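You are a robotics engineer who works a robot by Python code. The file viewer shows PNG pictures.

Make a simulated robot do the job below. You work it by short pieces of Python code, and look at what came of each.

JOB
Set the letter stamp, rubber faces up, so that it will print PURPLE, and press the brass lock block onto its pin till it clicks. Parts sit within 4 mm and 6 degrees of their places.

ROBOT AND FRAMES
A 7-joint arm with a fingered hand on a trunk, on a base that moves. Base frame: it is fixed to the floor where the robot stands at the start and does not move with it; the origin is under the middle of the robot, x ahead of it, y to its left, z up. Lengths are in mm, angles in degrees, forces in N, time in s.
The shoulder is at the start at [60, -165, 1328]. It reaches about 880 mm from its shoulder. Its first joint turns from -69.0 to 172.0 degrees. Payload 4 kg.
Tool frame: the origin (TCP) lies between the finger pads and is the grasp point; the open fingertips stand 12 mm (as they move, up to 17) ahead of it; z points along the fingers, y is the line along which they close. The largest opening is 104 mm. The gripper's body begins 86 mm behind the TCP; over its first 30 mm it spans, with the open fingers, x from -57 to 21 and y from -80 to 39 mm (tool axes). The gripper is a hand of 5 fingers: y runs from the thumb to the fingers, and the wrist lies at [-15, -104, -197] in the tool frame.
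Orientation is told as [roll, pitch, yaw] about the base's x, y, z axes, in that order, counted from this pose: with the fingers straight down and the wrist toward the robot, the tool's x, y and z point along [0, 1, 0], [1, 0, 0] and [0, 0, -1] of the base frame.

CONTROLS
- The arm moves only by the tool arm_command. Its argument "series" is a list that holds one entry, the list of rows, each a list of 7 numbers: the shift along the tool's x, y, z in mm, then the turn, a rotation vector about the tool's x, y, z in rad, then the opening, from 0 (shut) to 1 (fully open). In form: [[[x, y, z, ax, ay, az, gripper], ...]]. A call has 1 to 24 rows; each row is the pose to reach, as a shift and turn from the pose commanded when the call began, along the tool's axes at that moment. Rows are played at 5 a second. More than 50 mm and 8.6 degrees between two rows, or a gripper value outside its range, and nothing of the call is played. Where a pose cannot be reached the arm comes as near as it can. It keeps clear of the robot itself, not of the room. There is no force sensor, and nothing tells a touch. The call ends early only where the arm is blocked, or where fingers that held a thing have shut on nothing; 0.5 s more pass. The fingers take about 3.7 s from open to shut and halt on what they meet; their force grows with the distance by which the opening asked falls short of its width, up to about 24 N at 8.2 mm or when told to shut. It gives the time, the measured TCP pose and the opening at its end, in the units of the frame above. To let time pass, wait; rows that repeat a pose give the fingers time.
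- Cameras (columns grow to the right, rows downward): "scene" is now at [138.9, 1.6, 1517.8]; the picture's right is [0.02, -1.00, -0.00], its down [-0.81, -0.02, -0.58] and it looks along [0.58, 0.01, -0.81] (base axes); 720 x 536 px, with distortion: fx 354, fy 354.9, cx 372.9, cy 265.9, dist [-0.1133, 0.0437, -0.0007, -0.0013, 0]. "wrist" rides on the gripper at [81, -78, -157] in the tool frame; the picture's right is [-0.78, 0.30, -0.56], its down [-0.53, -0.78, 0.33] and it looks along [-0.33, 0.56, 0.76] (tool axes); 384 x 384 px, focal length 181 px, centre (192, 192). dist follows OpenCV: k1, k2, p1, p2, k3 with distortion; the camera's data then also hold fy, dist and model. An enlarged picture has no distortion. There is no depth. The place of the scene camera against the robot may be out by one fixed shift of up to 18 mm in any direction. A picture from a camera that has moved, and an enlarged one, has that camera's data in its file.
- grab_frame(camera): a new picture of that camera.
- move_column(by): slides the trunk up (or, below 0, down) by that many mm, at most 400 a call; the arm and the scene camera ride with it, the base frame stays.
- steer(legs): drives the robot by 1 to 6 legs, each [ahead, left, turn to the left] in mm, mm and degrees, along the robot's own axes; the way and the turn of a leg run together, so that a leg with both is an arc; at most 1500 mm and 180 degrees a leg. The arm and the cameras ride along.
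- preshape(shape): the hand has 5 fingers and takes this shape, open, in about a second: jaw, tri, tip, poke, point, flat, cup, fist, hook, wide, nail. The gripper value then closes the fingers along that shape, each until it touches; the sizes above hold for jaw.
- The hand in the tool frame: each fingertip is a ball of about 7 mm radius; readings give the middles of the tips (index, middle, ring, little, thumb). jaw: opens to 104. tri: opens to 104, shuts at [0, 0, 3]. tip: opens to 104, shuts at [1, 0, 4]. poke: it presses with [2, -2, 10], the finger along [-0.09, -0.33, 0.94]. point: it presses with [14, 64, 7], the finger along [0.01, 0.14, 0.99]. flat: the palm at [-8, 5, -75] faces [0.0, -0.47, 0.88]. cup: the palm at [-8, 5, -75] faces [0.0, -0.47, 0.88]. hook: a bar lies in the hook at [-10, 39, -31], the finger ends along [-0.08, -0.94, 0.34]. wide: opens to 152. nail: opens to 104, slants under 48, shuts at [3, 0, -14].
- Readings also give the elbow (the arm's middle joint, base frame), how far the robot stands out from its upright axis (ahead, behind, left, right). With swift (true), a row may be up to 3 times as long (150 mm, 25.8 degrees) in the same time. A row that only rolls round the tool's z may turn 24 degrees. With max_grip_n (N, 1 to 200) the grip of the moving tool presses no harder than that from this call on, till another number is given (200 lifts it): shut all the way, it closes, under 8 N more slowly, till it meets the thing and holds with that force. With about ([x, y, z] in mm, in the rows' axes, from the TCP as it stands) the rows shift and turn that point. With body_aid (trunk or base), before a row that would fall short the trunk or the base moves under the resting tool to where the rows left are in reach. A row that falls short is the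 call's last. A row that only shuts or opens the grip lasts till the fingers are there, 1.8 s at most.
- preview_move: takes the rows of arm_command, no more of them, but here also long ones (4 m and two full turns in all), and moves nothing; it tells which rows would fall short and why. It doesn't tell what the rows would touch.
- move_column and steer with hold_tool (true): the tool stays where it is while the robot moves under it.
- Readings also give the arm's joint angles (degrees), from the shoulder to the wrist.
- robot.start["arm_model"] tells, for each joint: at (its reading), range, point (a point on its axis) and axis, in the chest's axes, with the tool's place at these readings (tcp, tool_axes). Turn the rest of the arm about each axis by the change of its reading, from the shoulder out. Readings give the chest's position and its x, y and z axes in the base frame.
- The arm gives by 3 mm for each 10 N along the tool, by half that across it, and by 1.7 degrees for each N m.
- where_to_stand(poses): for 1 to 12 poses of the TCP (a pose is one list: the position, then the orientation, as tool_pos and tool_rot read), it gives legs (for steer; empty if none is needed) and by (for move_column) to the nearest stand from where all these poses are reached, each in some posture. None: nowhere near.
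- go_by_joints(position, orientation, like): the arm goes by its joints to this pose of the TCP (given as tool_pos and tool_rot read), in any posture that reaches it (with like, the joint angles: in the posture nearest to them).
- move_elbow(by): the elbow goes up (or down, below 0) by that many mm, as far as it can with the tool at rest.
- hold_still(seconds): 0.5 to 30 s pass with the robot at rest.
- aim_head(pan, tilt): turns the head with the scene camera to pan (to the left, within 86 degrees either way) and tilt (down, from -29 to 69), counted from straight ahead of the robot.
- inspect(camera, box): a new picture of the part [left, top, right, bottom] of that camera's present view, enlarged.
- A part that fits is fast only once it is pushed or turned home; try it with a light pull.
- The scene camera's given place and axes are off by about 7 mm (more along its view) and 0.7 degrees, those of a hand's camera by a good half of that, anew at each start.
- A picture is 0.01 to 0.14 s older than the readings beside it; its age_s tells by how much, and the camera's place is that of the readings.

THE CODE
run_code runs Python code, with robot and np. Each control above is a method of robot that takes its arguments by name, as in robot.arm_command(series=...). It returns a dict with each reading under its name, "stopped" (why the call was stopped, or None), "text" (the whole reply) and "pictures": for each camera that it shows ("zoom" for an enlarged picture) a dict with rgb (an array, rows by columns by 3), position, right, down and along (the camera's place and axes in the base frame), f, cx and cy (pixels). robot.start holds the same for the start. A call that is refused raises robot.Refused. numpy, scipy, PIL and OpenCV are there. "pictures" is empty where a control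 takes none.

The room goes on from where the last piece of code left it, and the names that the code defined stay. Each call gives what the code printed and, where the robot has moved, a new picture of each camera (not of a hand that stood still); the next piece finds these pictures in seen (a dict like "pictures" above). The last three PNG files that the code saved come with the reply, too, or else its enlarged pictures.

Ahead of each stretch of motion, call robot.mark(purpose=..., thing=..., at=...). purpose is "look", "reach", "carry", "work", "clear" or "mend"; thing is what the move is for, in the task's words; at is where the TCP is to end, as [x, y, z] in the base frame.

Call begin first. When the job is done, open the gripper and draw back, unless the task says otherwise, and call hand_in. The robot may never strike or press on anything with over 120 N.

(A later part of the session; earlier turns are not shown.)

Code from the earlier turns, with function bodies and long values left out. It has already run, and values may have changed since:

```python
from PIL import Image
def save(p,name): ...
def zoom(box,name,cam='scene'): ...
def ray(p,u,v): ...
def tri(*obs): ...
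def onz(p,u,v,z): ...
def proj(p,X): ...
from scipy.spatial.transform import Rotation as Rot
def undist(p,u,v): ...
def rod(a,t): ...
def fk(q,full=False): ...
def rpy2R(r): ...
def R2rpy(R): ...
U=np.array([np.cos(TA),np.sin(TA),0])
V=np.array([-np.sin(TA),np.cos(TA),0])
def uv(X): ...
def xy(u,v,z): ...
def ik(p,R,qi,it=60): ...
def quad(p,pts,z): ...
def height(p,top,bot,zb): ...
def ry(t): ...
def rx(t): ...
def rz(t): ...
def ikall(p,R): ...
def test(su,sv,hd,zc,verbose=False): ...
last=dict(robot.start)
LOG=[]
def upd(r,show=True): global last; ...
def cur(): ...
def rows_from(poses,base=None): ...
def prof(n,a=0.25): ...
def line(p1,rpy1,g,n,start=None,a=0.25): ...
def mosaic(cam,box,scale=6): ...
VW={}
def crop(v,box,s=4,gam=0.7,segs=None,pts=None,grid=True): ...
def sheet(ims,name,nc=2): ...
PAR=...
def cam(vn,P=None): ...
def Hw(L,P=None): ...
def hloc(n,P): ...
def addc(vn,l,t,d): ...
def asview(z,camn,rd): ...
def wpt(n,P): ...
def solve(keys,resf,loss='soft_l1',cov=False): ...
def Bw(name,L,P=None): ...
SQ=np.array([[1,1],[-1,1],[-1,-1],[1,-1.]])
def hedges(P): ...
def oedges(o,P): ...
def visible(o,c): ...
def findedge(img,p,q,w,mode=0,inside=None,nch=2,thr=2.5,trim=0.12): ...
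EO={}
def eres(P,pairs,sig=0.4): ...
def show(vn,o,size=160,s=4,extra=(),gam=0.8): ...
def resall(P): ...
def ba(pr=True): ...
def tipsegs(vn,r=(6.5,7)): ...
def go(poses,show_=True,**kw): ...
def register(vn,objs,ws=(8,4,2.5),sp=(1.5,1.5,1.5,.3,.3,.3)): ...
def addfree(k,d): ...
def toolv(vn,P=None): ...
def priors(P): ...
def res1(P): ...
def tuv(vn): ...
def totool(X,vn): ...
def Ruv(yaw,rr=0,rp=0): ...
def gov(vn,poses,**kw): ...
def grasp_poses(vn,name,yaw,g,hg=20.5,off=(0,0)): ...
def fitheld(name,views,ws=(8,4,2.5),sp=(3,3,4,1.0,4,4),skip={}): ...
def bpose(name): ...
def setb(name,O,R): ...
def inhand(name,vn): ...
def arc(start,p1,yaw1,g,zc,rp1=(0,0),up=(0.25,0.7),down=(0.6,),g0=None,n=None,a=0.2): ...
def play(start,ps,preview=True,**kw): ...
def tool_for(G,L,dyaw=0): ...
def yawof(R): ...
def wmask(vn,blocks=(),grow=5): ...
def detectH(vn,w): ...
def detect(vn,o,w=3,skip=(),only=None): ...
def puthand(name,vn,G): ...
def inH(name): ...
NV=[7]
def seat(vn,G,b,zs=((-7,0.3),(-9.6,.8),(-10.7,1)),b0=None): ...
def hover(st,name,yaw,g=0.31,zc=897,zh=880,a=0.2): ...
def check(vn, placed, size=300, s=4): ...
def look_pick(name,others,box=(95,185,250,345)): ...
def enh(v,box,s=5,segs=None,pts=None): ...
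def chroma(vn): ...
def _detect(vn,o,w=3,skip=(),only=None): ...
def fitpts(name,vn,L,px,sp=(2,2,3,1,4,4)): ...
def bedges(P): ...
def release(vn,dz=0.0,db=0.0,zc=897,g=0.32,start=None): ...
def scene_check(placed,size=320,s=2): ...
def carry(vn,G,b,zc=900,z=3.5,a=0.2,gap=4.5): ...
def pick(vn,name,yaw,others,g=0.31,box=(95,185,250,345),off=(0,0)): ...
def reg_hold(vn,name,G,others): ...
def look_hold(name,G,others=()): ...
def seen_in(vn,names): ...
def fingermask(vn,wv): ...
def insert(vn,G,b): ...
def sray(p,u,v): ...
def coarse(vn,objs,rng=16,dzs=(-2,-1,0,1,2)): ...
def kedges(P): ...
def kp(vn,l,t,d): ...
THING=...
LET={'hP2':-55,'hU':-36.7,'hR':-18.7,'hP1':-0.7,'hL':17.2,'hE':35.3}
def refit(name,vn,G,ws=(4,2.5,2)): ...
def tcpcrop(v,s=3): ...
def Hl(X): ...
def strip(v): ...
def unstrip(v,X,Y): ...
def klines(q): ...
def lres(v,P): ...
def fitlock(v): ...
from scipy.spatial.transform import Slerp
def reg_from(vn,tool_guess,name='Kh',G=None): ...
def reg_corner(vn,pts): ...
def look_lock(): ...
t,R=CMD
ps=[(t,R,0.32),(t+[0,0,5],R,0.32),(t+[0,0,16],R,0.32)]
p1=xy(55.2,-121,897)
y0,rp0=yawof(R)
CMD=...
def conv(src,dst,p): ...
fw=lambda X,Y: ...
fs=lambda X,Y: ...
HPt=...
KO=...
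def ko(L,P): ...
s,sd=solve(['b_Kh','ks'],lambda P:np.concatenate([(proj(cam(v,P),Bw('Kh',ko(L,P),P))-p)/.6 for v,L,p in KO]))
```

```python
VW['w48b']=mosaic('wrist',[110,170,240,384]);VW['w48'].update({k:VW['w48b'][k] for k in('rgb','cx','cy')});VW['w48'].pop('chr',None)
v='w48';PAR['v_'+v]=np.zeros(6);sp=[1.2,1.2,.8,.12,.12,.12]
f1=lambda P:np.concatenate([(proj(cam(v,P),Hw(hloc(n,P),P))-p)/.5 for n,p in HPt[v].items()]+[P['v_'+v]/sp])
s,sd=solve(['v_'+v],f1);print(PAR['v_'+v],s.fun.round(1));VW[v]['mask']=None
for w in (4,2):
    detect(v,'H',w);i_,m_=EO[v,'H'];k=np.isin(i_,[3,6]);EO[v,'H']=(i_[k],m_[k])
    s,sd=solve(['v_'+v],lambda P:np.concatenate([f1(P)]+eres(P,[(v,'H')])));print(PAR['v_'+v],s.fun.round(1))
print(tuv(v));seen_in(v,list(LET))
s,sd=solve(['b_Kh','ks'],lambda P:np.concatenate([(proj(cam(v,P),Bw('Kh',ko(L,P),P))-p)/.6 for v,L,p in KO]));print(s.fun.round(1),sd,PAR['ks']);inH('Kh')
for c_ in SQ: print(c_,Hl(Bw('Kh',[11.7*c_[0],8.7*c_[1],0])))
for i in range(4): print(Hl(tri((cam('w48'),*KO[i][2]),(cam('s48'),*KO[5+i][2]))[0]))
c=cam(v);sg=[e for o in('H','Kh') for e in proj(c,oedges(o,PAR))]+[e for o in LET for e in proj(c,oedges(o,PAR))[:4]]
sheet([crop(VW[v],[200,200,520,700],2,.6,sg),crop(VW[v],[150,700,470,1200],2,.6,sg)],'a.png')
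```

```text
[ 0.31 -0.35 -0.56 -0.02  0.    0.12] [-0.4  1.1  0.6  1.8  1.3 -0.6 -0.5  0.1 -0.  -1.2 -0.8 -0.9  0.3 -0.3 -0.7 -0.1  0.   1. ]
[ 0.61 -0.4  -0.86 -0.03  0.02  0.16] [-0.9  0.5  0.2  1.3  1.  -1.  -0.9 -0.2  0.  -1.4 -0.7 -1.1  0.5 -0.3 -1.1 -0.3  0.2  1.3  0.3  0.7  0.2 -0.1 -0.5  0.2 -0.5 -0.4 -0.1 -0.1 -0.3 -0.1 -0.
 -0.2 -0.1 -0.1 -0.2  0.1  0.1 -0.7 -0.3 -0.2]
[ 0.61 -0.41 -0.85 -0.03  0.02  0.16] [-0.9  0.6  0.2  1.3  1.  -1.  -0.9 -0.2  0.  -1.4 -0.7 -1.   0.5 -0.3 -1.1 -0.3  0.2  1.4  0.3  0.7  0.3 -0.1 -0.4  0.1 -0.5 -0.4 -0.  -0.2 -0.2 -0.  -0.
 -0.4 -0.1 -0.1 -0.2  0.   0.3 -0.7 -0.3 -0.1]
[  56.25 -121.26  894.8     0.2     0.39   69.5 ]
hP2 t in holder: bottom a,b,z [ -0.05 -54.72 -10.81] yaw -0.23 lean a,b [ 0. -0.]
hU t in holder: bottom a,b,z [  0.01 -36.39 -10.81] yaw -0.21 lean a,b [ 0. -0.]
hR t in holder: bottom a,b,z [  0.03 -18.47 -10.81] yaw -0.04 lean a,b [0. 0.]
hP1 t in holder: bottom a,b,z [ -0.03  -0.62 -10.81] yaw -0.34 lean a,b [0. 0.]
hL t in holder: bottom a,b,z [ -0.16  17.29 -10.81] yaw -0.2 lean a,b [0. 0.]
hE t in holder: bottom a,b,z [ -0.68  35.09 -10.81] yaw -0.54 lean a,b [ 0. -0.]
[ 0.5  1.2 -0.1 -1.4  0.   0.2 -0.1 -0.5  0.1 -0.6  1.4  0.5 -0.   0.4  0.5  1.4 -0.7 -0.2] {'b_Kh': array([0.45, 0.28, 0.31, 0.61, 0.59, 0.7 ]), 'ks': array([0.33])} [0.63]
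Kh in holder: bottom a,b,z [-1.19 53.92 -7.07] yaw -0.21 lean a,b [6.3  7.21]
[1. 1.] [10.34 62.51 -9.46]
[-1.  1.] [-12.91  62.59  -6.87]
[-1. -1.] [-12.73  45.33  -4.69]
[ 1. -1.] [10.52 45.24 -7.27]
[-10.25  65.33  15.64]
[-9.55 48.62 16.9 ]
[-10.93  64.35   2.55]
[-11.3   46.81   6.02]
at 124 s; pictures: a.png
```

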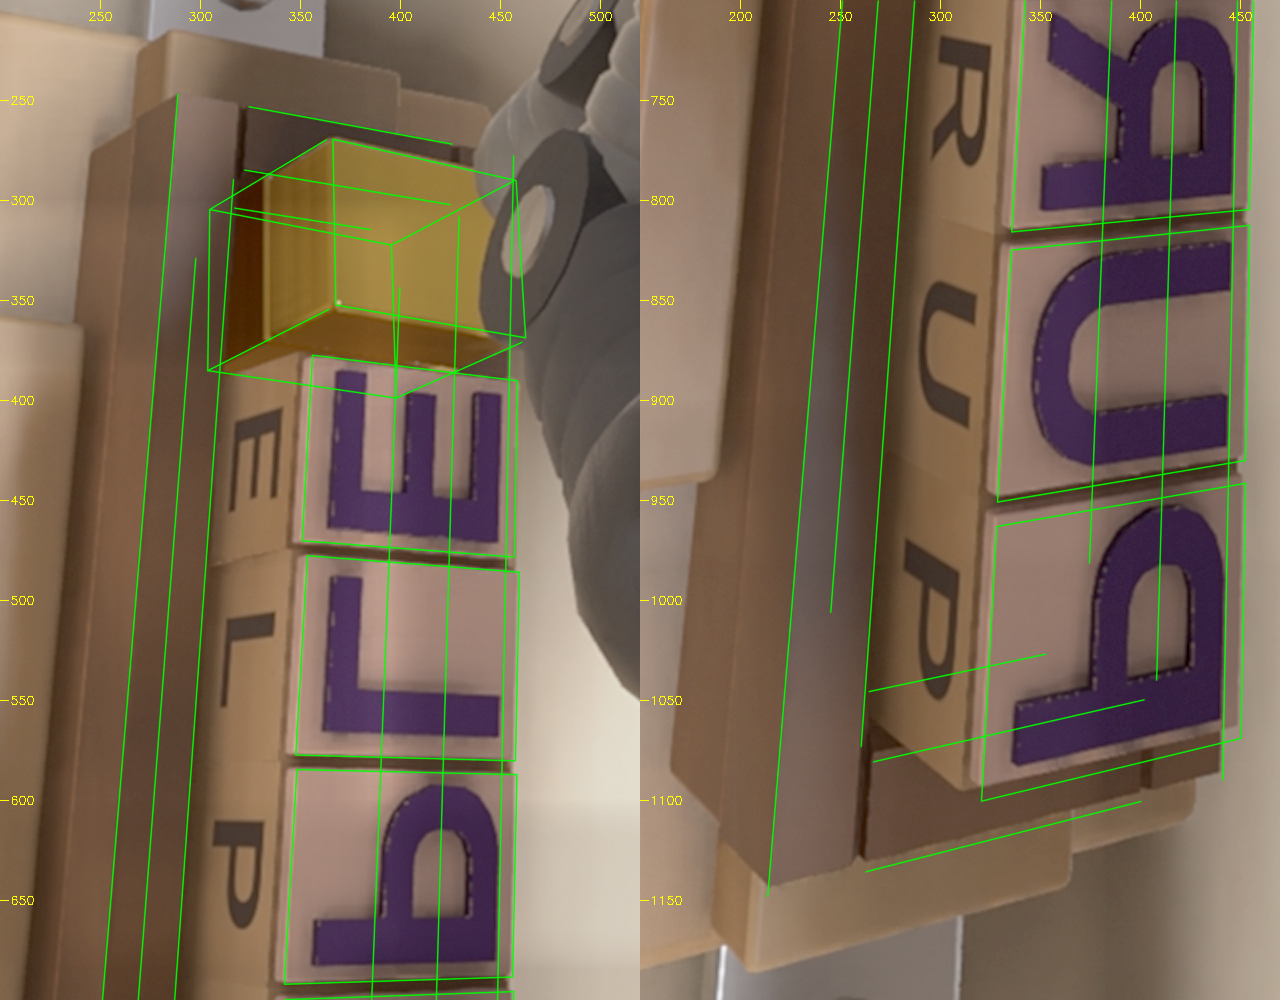

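```python
v='w48';HPt[v].update(o_FR=np.array([214,1143.]),i_FR=np.array([257.5,1131]),eo_FR=np.array([263,1130.]));sp=[1.2,1.2,.8,.15,.15,.15]
f1=lambda P:np.concatenate([(proj(cam('w48',P),Hw(hloc(n,P),P))-p)/(.5 if n[-1]=='L' else 1) for n,p in HPt['w48'].items()]+[P['v_w48']/sp])
s,sd=solve(['v_w48'],lambda P:np.concatenate([f1(P)]+eres(P,[('w48','H')])));print(PAR['v_w48'],s.fun.round(1),tuv('w48'),'cmd',uv(CMD[0]))
seen_in('w48',list(LET))
s,sd=solve(['b_Kh','ks'],lambda P:np.concatenate([(proj(cam(v,P),Bw('Kh',ko(L,P),P))-p)/.6 for v,L,p in KO]+[[min(0,Hl(Bw('Kh',[-11.7,0,0],P))[0]+12.37)/.05]]));print(s.fun.round(1),PAR['ks']);inH('Kh')
for c_ in SQ: print(c_,Hl(Bw('Kh',[11.7*c_[0],8.7*c_[1],0])))
print('top centre',Hl(Bw('Kh',[0,0,23])))
sheet([crop(VW['w48'],[380,180,580,380],3,.5,tipsegs('w48'))],'a.png',1)
```

```text
[ 0.35 -0.39  0.13 -0.06  0.08  0.15] [-0.7  0.6  0.1  1.3  0.8 -1.  -1.1 -0.5 -0.9 -1.7 -1.6 -1.3 -0.2 -0.5 -1.8  0.9 -0.5  0.2  0.3 -0.3  0.2 -0.4  0.5  1.   0.3  0.6  0.2 -0.1 -0.5  0.  -0.6
 -0.5 -0.1 -0.3 -0.3 -0.1 -0.1 -0.5 -0.2 -0.2 -0.4 -0.2  0.2 -0.7 -0.2 -0. ] [  55.9  -121.51  895.66    0.22    0.45   69.48] cmd [  55.2 -121.   897. ]
hP2 t in holder: bottom a,b,z [  0.04 -54.78 -10.81] yaw -0.28 lean a,b [0. 0.]
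hU t in holder: bottom a,b,z [  0.08 -36.86 -10.81] yaw -0.13 lean a,b [0. 0.]
hR t in holder: bottom a,b,z [  0.1  -18.87 -10.81] yaw -0.06 lean a,b [0. 0.]
hP1 t in holder: bottom a,b,z [  0.04  -0.92 -10.81] yaw -0.33 lean a,b [0. 0.]
hL t in holder: bottom a,b,z [ -0.08  17.07 -10.81] yaw -0.3 lean a,b [0. 0.]
hE t in holder: bottom a,b,z [ -0.61  34.95 -10.81] yaw -0.59 lean a,b [ 0. -0.]
[ 0.7  1.4 -0.5 -1.8  0.2  0.8 -0.5 -0.7  0.2 -1.4  1.8  0.1  0.2  0.3  1.   1.1 -0.3 -0.3 -0.1] [0.3]
Kh in holder: bottom a,b,z [-0.73 54.05 -7.14] yaw -0.21 lean a,b [5.53 6.97]
[1. 1.] [10.84 62.64 -9.33]
[-1.  1.] [-12.45  62.73  -7.06]
[-1. -1.] [-12.3   45.46  -4.95]
[ 1. -1.] [10.99 45.37 -7.22]
top centre [ 1.49 56.85 15.58]
at 124 s; pictures: a.png
```

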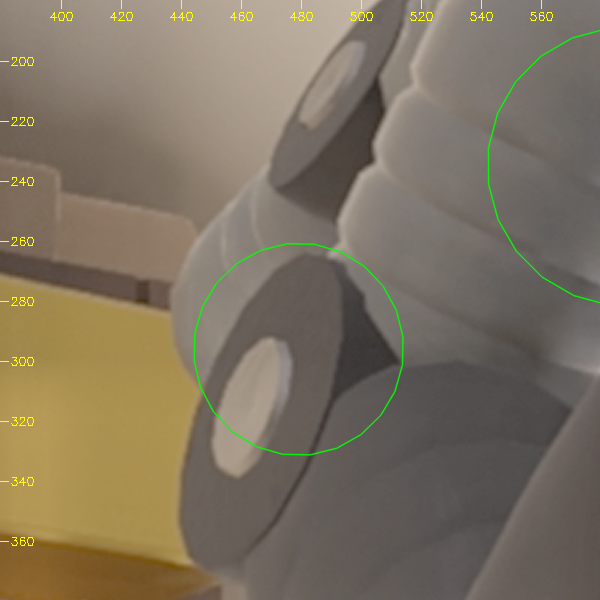

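```python
TIP=np.array([2.8,5.3,3.7]);st=toolv('w48');RP=st[1]
def tipat(a,b,z): return (Hw([a,b,z])-RP@TIP,RP,1.0)
print(Hl(st[0]+RP@TIP))
ps=[tipat(*p) for p in ((1.2,57.3,34),(1.6,56.7,28),(1.6,56.7,23.5),(1.6,56.7,21.2),(1.3,56.3,20),(0.4,55,19.7),(-0.8,53.3,19.5))]
robot.mark(purpose='work',thing=THING,at=[float(x) for x in ps[-1][0]])
play(st,ps);CMD=ps[-1][:2]
def look_poke():
    vn='w%d'%NV[0];vs='s%d'%NV[0];NV[0]+=1
    VW[vn]=mosaic('wrist',[145,185,209,249]);VW[vs]=mosaic('scene',[405,358,445,388],scale=18)
    sheet([enh(VW[vn],[60,30,380,330],3.2)],'a.png',1);sheet([enh(VW[vs],[0,0,700,530],1.4)],'b.png',1)
    print('cmd',uv(CMD[0]),LOG[-1]['chest axes'][2]);return vn,vs
vn,vs=look_poke()
```

```text
[-0.06 58.69 38.47]
stopped None t 126.2 pos [609.3, 216.4, 878.6] uv [  58.33 -125.76  878.6 ] rot [0.1, 0.1, 43.3] w 0.0
  q [-1.0, 44.1, -43.7, 121.1, 8.5, -55.7, 36.5] elbow uv [  72. -542. 1109.] chest [233.3, 173.1, 1364.3] tips [[1.3, 1.4, 2.1], [-8.4, -3.5, -47.7], [-24.7, -7.0, -54.6], [-37.3, -8.2, -61.4], [5.4, -2.9, -40.7]]
   ["joints allow a turn about the tool's z of: [120.0, -260.0]"]
cmd [  55.15 -126.9   876.69] [0.0019, -0.0019, 1.0]
at 126 s; pictures: scene, wrist, a.png, b.png
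```

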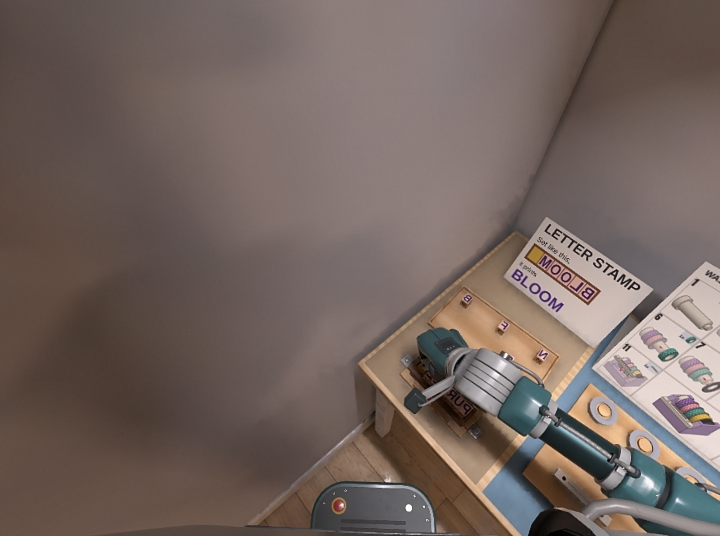

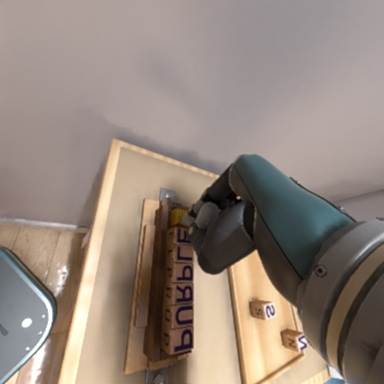

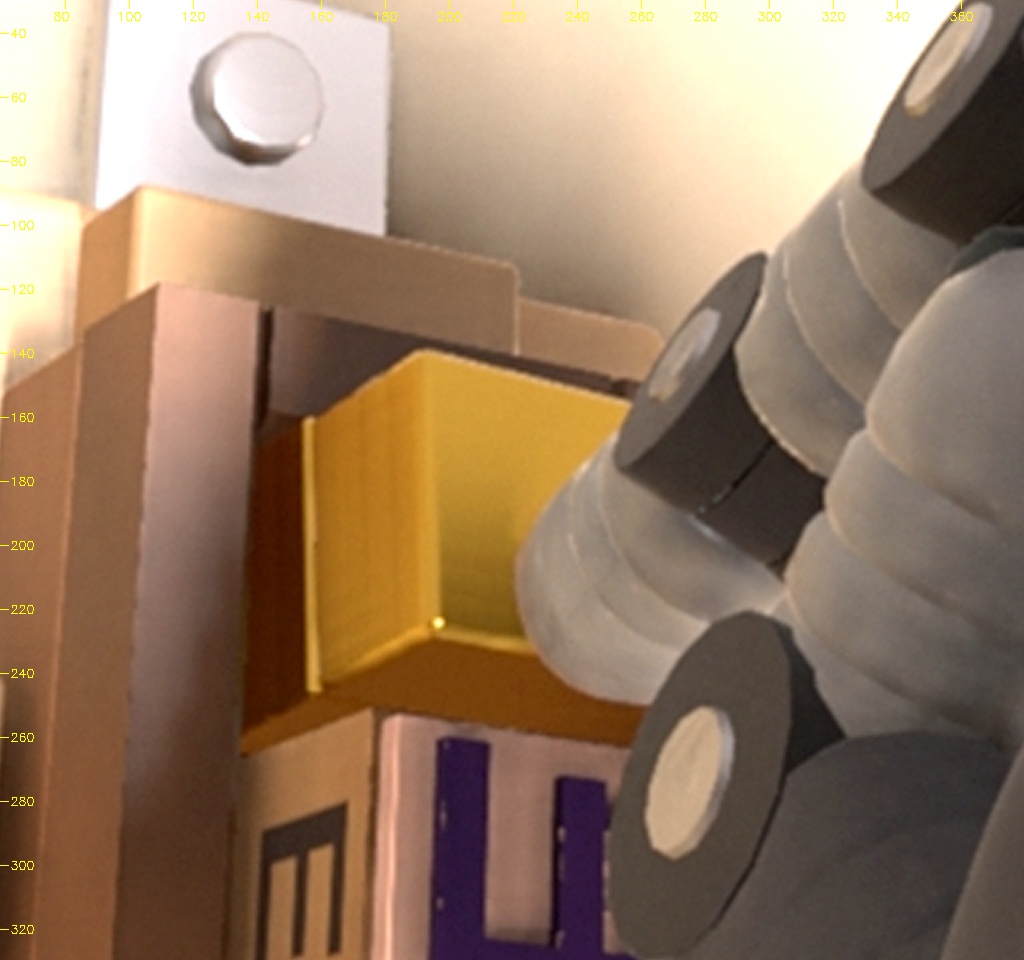

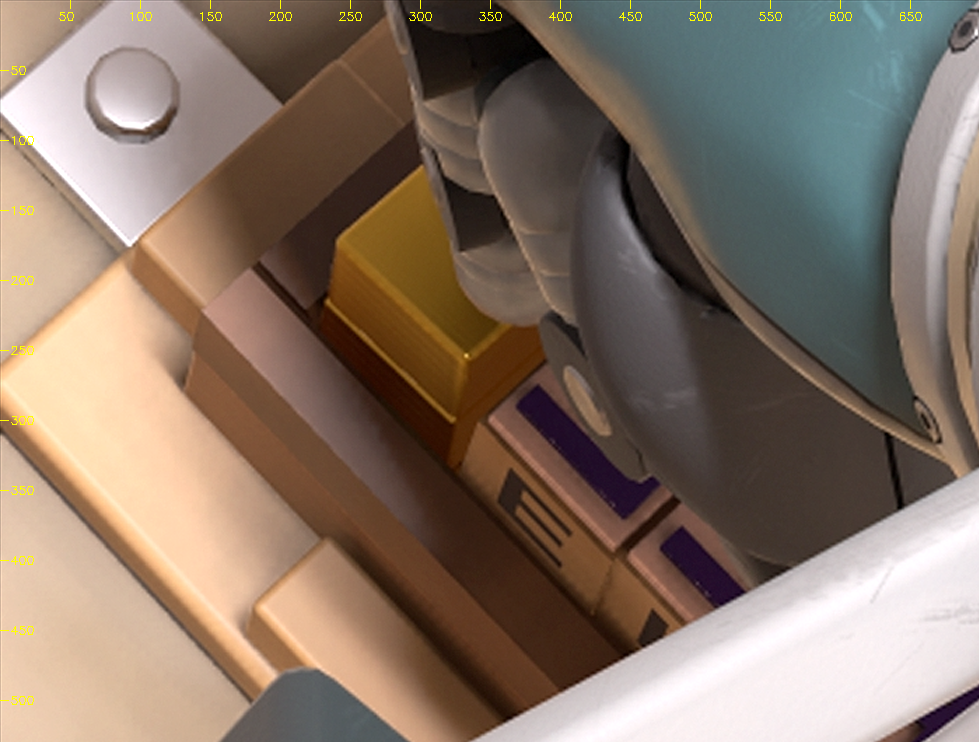

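```python
def poke_fit(vn,vs,hw,hs,kw,ks_,tipw=None,tips=None):
    fw=lambda X,Y:np.array([60+(X-1.1)/3.2,30+(Y-1.1)/3.2]);fs=lambda X,Y:np.array([(X-.2)/1.4,(Y-.2)/1.4])
    for v,f,d,sg,sp in ((vn,fw,hw,.5,[1.2,1.2,.6,.12,.12,.12]),(vs,fs,hs,1.2,[1,1,.5,.1,.1,.1])):
        PAR['v_'+v]=np.zeros(6)
        ex=(lambda P:[(toolv(v,P)[0]-VW[v]['tool'][0]-[-0.5,0.3,0.5])/1.0]) if v==vn else (lambda P:[])
        solve(['v_'+v],lambda P:np.concatenate([(proj(cam(v,P),Hw(hloc(n,P),P))-f(*p))/sg for n,p in d.items()]+[P['v_'+v]/sp]+ex(P)))
    print('tool',tuv(vn),'cmd',uv(CMD[0]))
    LL=dict(tl=(-11.35,8.4,22.75),tr=(-11.35,-8.35,22.7),sl=(-11.6,8.55,10.8),sr=(-11.6,-8.55,10.8))
    obs=[(vn,LL[k],fw(*p),.6) for k,p in kw.items()]+[(vs,LL[k],fs(*p),1.4) for k,p in ks_.items()]
    s,sd=solve(['b_Kh'],lambda P:np.concatenate([(proj(cam(v,P),Bw('Kh',L,P))-p)/sg for v,L,p,sg in obs]+[[min(0,Hl(Bw('Kh',[-11.7,0,0],P))[0]+12.37)/.05,P['b_Kh'][2]/1]]));print(s.fun.round(1));inH('Kh');print('top centre',Hl(Bw('Kh',[0,0,23])))
    if tipw: print('tip',Hl(tri((cam(vn),*fw(*tipw)),(cam(vs),*fs(*tips)))[0]),'by readings',Hl(toolv(vn)[0]+toolv(vn)[1]@(np.array(last['fingertips'][0])+[1,0,0])))
poke_fit(vn,vs,dict(o_FL=(158,283),i_FL=(260,302),eo_FL=(274,310)),dict(o_FL=(204,312),i_FL=(252,266),eo_FL=(261,259)),dict(tl=(423,355),tr=(434,630),sl=(308,420),sr=(315,690)),dict(tl=(338,240),tr=(467,358),sl=(327,298),sr=(456,421)),(621,598),(521,262))
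```

```text
tool [  57.03 -124.94  878.66    0.21    0.06   69.31] cmd [  55.15 -126.9   876.69]
[ 0.  -0.1 -0.3 -1.   0.1 -0.2 -0.3  0.2  1.9  0.4  0.6  0.4  0.4  0.6 -0.4 -1.2  0.   1. ]
Kh in holder: bottom a,b,z [-0.31 54.86 -8.21] yaw 0.63 lean a,b [5.3 6.1]
top centre [ 1.81 57.31 14.56]
tip [-0.17 51.05 21.34] by readings [ 0.21 51.46 23.11]
at 126 s; pictures: none, as the robot has not moved
```

```python
ps=[(CMD[0]-[0,0,d],CMD[1],1.0) for d in (1.5,3.5,5.3,6.5)]
robot.mark(purpose='work',thing=THING,at=[float(x) for x in ps[-1][0]])
r=upd(robot.arm_command(series=[rows_from(ps,CMD)]));CMD=ps[-1][:2]
vn,vs=look_poke()
```

```text
stopped None t 127.3 pos [610.8, 219.1, 879.1] uv [  58.5  -122.67  879.1 ] rot [0.2, -0.6, 43.3] w 0.0
  q [-1.1, 44.0, -43.5, 120.8, 8.1, -54.9, 36.5] elbow uv [  70. -542. 1110.] chest [233.4, 173.0, 1365.2] tips [[1.3, 1.4, 2.1], [-8.4, -3.5, -47.7], [-24.7, -7.0, -54.6], [-37.3, -8.2, -61.4], [5.4, -2.9, -40.7]]
cmd [  55.15 -126.9   870.19] [0.0014, -0.0018, 1.0]
at 127 s; pictures: scene, wrist, a.png, b.png
```

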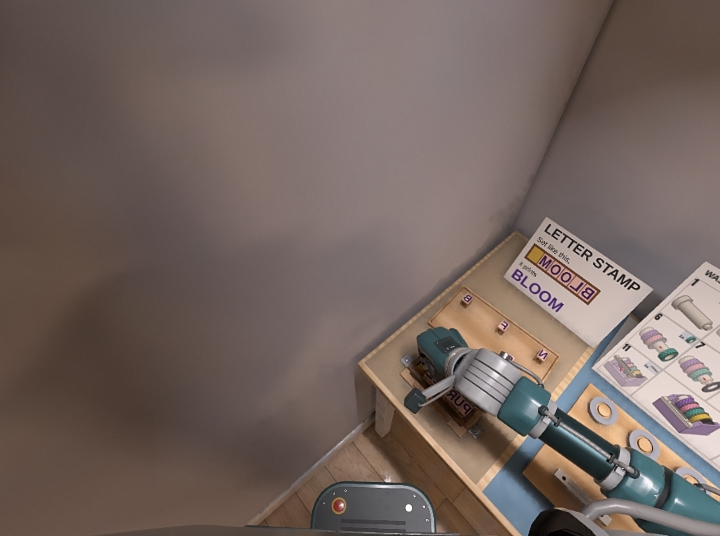

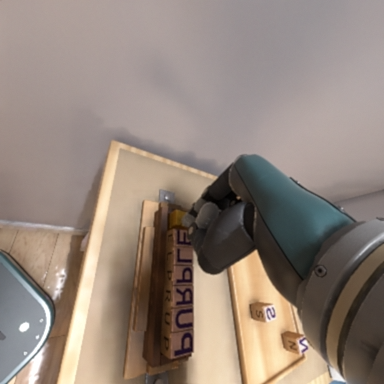

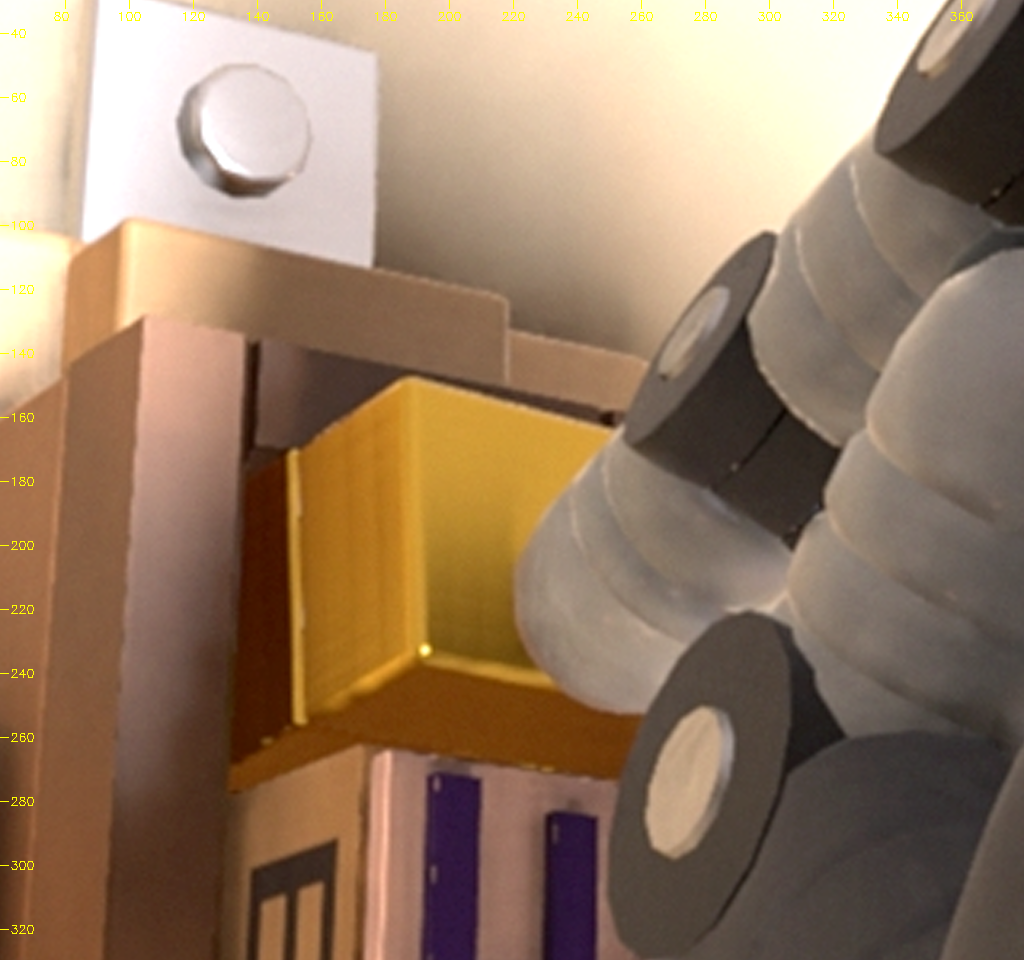

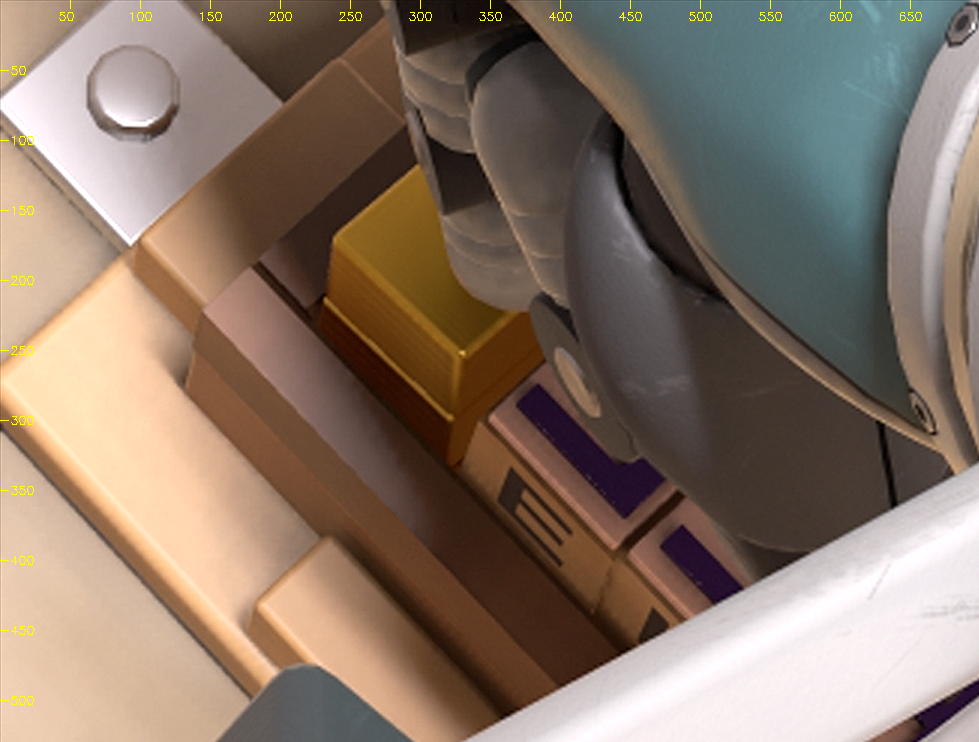

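```python
t,R=CMD
ps=[(t+[0,0,d]+V*k*2+U*k*1.2,R,1.0) for d,k in ((3,.3),(8,.9),(15,1),(23,1),(27,1))]
robot.mark(purpose='mend',thing=THING,at=[float(x) for x in Hw([1.4,55.5,14.5])])
r=upd(robot.arm_command(series=[rows_from(ps,CMD)]));CMD=ps[-1][:2]
r=upd(robot.preshape(shape='tip'))
p1=Hw([1.4,55.0,37]);ps=arc(CMD,p1,0,0.33,CMD[0][2],rp1=(1.0,3.0),up=(),down=(),n=13)
for j,f in zip((-3,-2,-1),(.3,.7,1)): ps[j]=(ps[j][0]-[0,0,(CMD[0][2]-p1[2])*f],*ps[j][1:])
play(CMD,ps);CMD=ps[-1][:2]
vn='w%d'%NV[0];NV[0]+=1;VW[vn]=mosaic('wrist',[120,185,250,305]);PAR['v_'+vn]=np.zeros(6)
Image.fromarray(show(vn,'Kh',330,3,['H'],gam=.6)).save('a.png');p=proj(cam(vn),Bw('Kh',[0,0,12])).astype(int)
Image.fromarray(enh(VW[vn],[p[0]-140,p[1]-120,p[0]+110,p[1]+130],4)).save('b.png');print(p-[140,120])
```

```text
stopped None t 128.6 pos [609.8, 217.7, 897.7] uv [  58.21 -124.37  897.7 ] rot [0.0, 0.3, 43.7] w 0.0
  q [0.1, 45.0, -43.1, 124.0, 10.4, -58.6, 35.9] elbow uv [  76. -543. 1113.] chest [233.9, 172.6, 1365.0] tips [[3.0, 0.2, 3.0], [-8.4, -3.5, -47.7], [-24.7, -7.0, -54.6], [-37.3, -8.2, -61.4], [5.4, -4.1, -41.4]]
stopped None t 129.5 pos [609.5, 217.7, 897.4] uv [  57.94 -124.5   897.4 ] rot [0.0, 0.3, 43.7] w 95.4
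  q [0.0, 45.0, -43.2, 124.0, 10.4, -58.6, 35.9] elbow uv [  76. -543. 1113.] chest [233.9, 172.6, 1365.0] tips [[-0.5, 55.3, 3.2], [-8.4, -3.5, -47.7], [-24.7, -7.0, -54.6], [-35.0, -8.4, -62.3], [0.9, -55.0, 3.9]]
stopped None t 132.5 pos [610.8, 223.0, 890.0] uv [  56.79 -119.17  890.  ] rot [1.0, 2.8, -26.0] w 32.4
  q [-6.2, 11.4, -34.2, 116.8, -28.3, -98.5, 77.1] elbow uv [ -75. -448. 1026.] chest [233.4, 174.4, 1363.3] tips [[0.3, 24.8, 4.0], [-8.4, -3.5, -47.7], [-24.7, -7.0, -54.6], [-35.0, -8.4, -62.3], [-0.1, -24.8, 3.2]]
   ["joints allow a turn about the tool's z of: [40.0, -330.0]"]
[186 133]
at 133 s; pictures: scene, wrist, a.png, b.png
```

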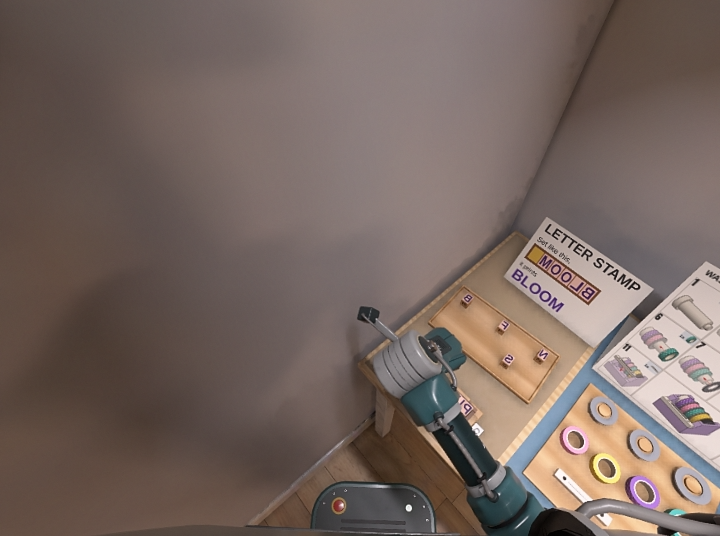

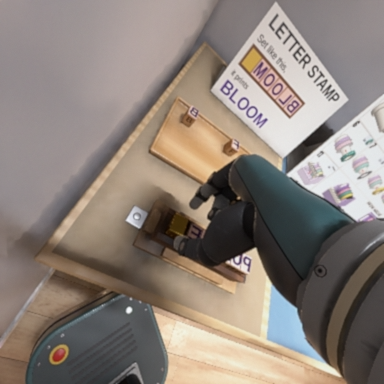

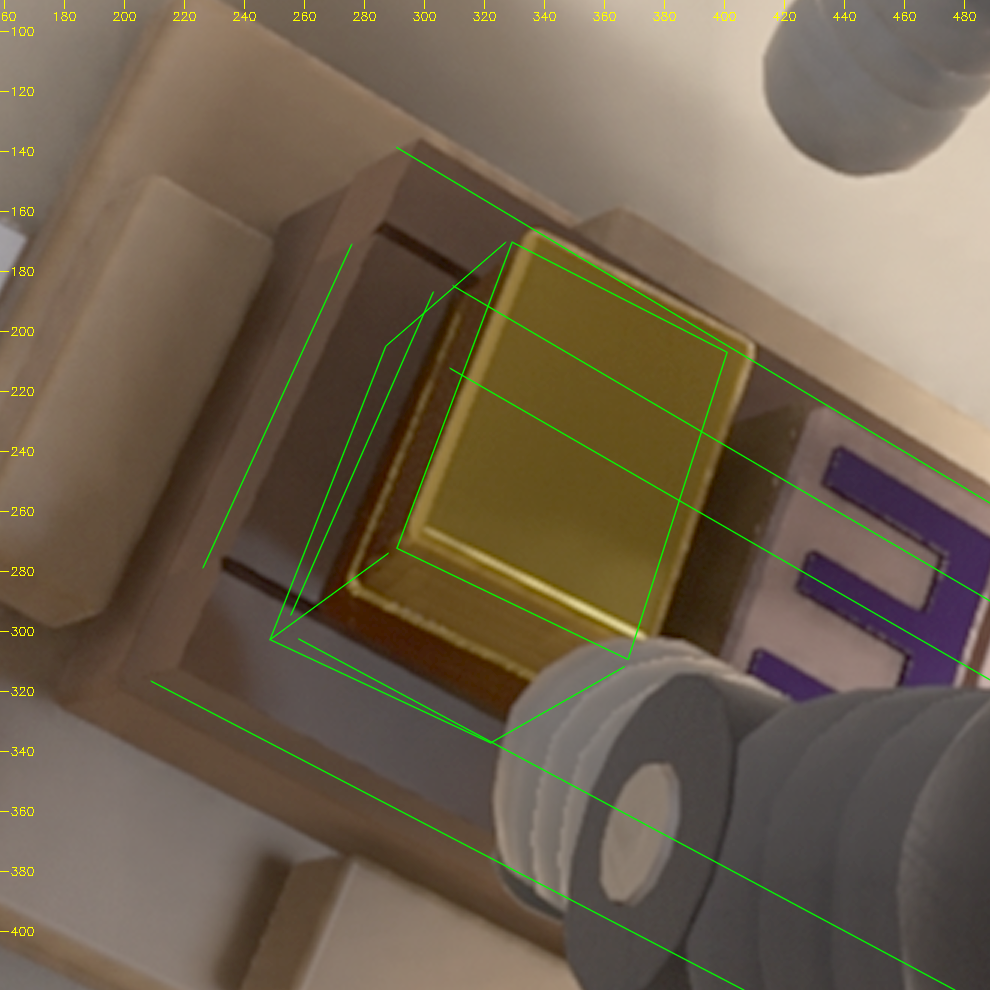

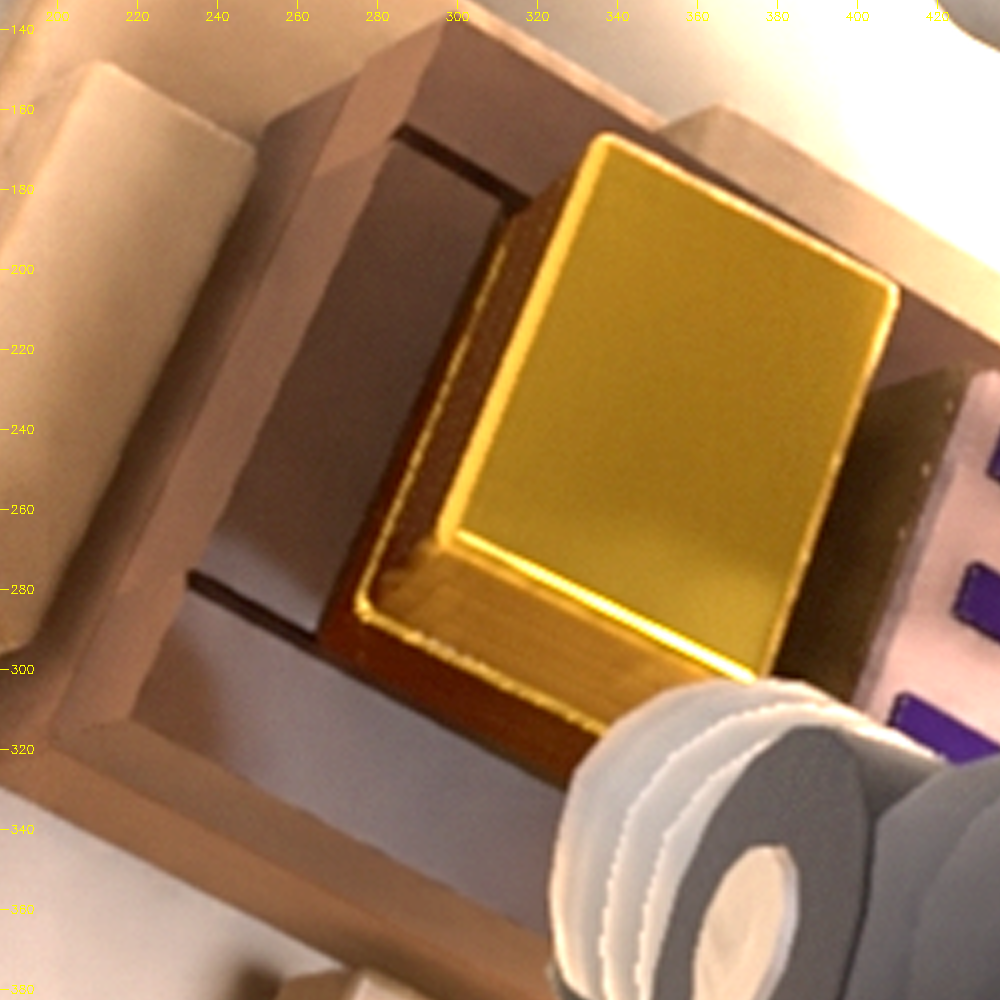

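```python
f5=lambda X,Y:np.array([186+(X-1.5)/4,133+(Y-1.5)/4]);v5=vn
hp={k:f5(*p) for k,p in dict(o_BL=(448,14),i_BL=(399,123),eo_BL=(392,138),eo_FL=(196,569),i_FL=(187,586),o_FL=(127,718),ei_FL=(315,633),ei_BL=(504,203)).items()}
g1=lambda P:np.concatenate([(proj(cam(v5,P),Hw(hloc(n,P),P))-p)/.5 for n,p in hp.items()]+[P['v_'+v5]/[1.2,1.2,.7,.15,.15,.15]])
solve(['v_'+v5],g1);wmask(v5,['Kh',*LET],8);detect(v5,'H',2.5);s,sd=solve(['v_'+v5],lambda P:np.concatenate([g1(P)]+eres(P,[(v5,'H')])));print(PAR['v_'+v5],s.fun[:16].round(1),tuv(v5),'cmd',uv(CMD[0]))
KO2=[(v,np.sign(L[:2]),L[2]>15,p) for v,L,p in KO]+[(v5,np.array(sg),top,f5(*p)) for sg,top,p in (((1,1),1,(601,135)),((1,-1),1,(898,289)),((-1,1),1,(446,540)),((-1,-1),1,(763,682)),((-1,1),0,(361,610)),((1,1),0,(509,229)))]
PAR['kk']=np.array([11.35,8.4,11.6,8.55,10.8])
def kl(sg,top,P): k=P['kk'];return np.r_[sg*k[:2],22.7] if top else np.r_[sg*k[2:4],k[4]]
s,sd=solve(['b_Kh','kk'],lambda P:np.concatenate([(proj(cam(v,P),Bw('Kh',kl(sg,top,P),P))-p)/.6 for v,sg,top,p in KO2]));print(s.fun.round(1),PAR['kk'],sd);inH('Kh')
for c_ in SQ: print(c_,Hl(Bw('Kh',[11.75*c_[0],8.8*c_[1],0])))
print('grip centre',Hl(Bw('Kh',[0,0,19.5])))
```

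```text
[-0.89  1.45 -0.28  0.03  0.02  0.15] [ 1.9 -1.2  1.2 -0.8  0.4  1.  -0.1 -0.1 -0.5  1.9 -0.   0.2 -1.5 -0.5 -1.7  0.4] [  56.2  -118.69  891.57    1.07    2.81    0.13] cmd [  56.57 -119.28  890.46]
[-1.3 -0.8 -0.4 -1.  -0.8 -0.1  0.3  0.7 -2.5 -0.1  0.4 -1.3  0.8 -0.1  0.3  0.4  0.8 -0.6 -0.3  1.  -1.4 -0.8  0.9 -1.4  0.7  3.   0.2 -0.3  1.7 -3.3] [11.54  8.66 11.54  8.77 10.83] {'b_Kh': array([0.22, 0.14, 0.21, 0.21, 0.39, 0.7 ]), 'kk': array([0.11, 0.06, 0.12, 0.07, 0.24])}
Kh in holder: bottom a,b,z [-0.62 54.1  -8.31] yaw -0.1 lean a,b [6.65 7.88]
[1. 1.] [ 10.92  62.8  -10.89]
[-1.  1.] [-12.41  62.84  -8.14]
[-1. -1.] [-12.16  45.41  -5.74]
[ 1. -1.] [11.18 45.36 -8.49]
grip centre [ 1.65 56.78 10.87]
at 133 s; pictures: none, as the robot has not moved
```

```python
PAR['kd']=np.array([11.75,8.88,23.1])
st=toolv(v5);Rg=Ruv(0,1.0,4.0);pg=Hw([1.8,55.4,11.0])-Rg@np.array([0,-0.3,3.4])
ps=[(st[0]+(pg-st[0])*[a,a,k],Rg,0.33) for a,k in ((.5,.12),(1,.42),(1,.78),(1,1))]+[(pg,Rg,0.0)]
robot.mark(purpose='mend',thing=THING,at=[float(x) for x in pg])
r=play(st,ps,max_grip_n=16);CMD=(pg,Rg)
O,Rb=bpose('Kh');G=(Rg.T@(O-pg),Rg.T@Rb);print(G)
vn=look_lock()
sheet([tcpcrop(vn)],'b.png',1);sheet([strip(v) for v in('w47',vn)],'a.png',1)
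```

```text
stopped None t 135.2 pos [612.3, 222.4, 866.6] uv [  58.4  -119.05  866.6 ] rot [1.1, 3.9, -26.0] w 17.2
  q [-6.5, 12.1, -33.8, 113.1, -26.6, -94.7, 79.2] elbow uv [ -72. -452. 1030.] chest [233.2, 174.4, 1363.4] tips [[0.7, 14.3, 3.9], [-8.9, -3.7, -52.7], [-24.7, -7.3, -61.2], [-36.8, -7.2, -66.4], [0.7, -18.0, 3.0]]
   ["joints allow a turn about the tool's z of: [50.0, -320.0]"]
(array([-1.63, -1.37, 22.81]), array([[-0.01,  0.99,  0.15],
       [ 1.  , -0.  ,  0.05],
       [ 0.05,  0.15, -0.99]]))
w52 [-0.02 -0.04  0.    0.    0.01  0.02] med 0.04 n 9 out 0
match 0.9289885 tool [  59.37 -119.61  865.52    1.2     3.85    0.06] cmd [  57.5  -118.94  867.83] [  1.   4. -26.]
at 135 s; pictures: scene, wrist, b.png, a.png
```

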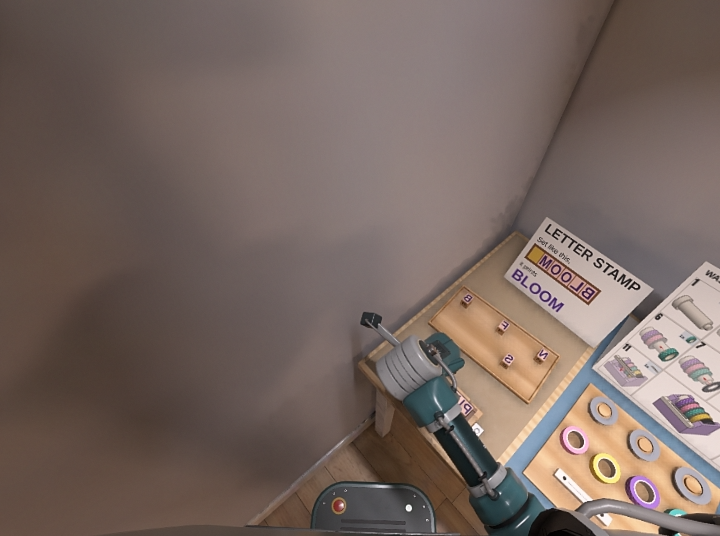

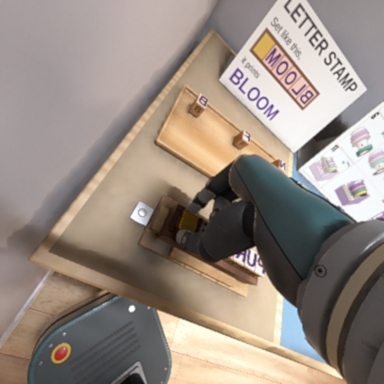

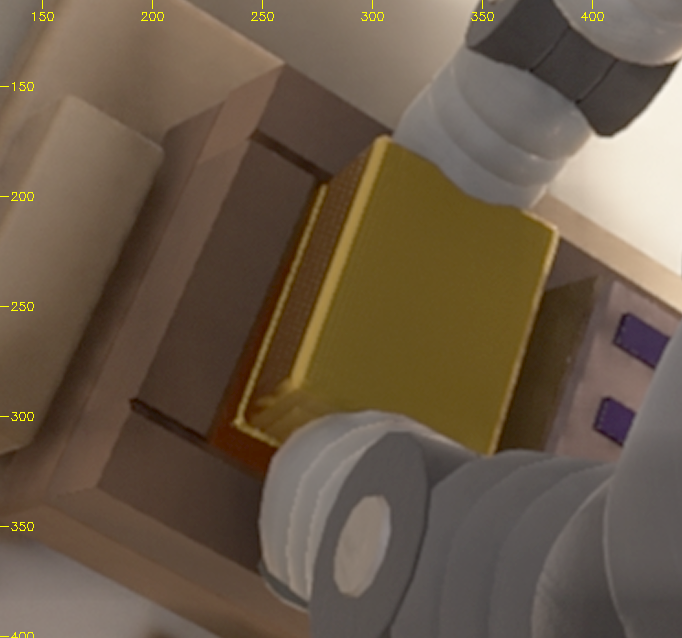

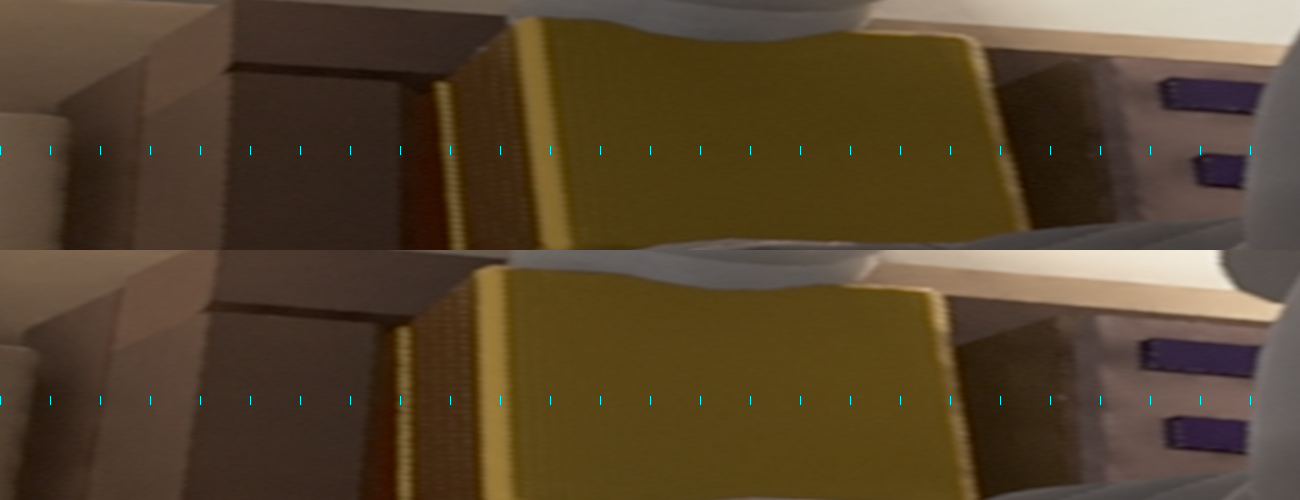

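```python
p1,R1=tool_for(G,[0,55.0,2.5]);print(uv(p1),R2rpy(R1))
sl=Slerp([0,1],Rot.from_matrix([CMD[1],R1]))
ps=[(CMD[0]+(p1-CMD[0])*[k2,k2,k1],sl(k2).as_matrix(),0.0) for k1,k2 in ((.1,.1),(.25,.35),(.42,.65),(.62,.9),(.85,1),(1,1))]
robot.mark(purpose='mend',thing=THING,at=[float(x) for x in p1])
play(CMD,ps);CMD=ps[-1][:2]
vn='w%d'%NV[0];NV[0]+=1;VW[vn]=mosaic('wrist',[135,180,275,305]);PAR['v_'+vn]=np.zeros(6);puthand('Kh',vn,G)
Image.fromarray(enh(VW[vn],[150,130,410,390],4)).save('b.png');Image.fromarray(show(vn,'H',800,1.2,['Kh'])).save('a.png')
```

```text
[  55.44 -121.19  878.79] [  8.89  -2.73 -26.27]
stopped None t 136.8 pos [609.2, 220.4, 878.6] uv [  56.49 -122.21  878.6 ] rot [9.0, -2.9, -26.1] w 17.4
  q [-11.7, 14.6, -36.1, 117.0, -34.6, -87.2, 86.8] elbow uv [ -83. -487. 1035.] chest [233.3, 174.2, 1363.4] tips [[0.7, 14.3, 3.9], [-9.7, -3.2, -57.6], [-24.9, -5.0, -64.8], [-36.6, -5.2, -70.0], [0.7, -18.0, 3.0]]
   ["joints allow a turn about the tool's z of: [60.0, -130.0]"]
at 137 s; pictures: scene, wrist, b.png, a.png
```

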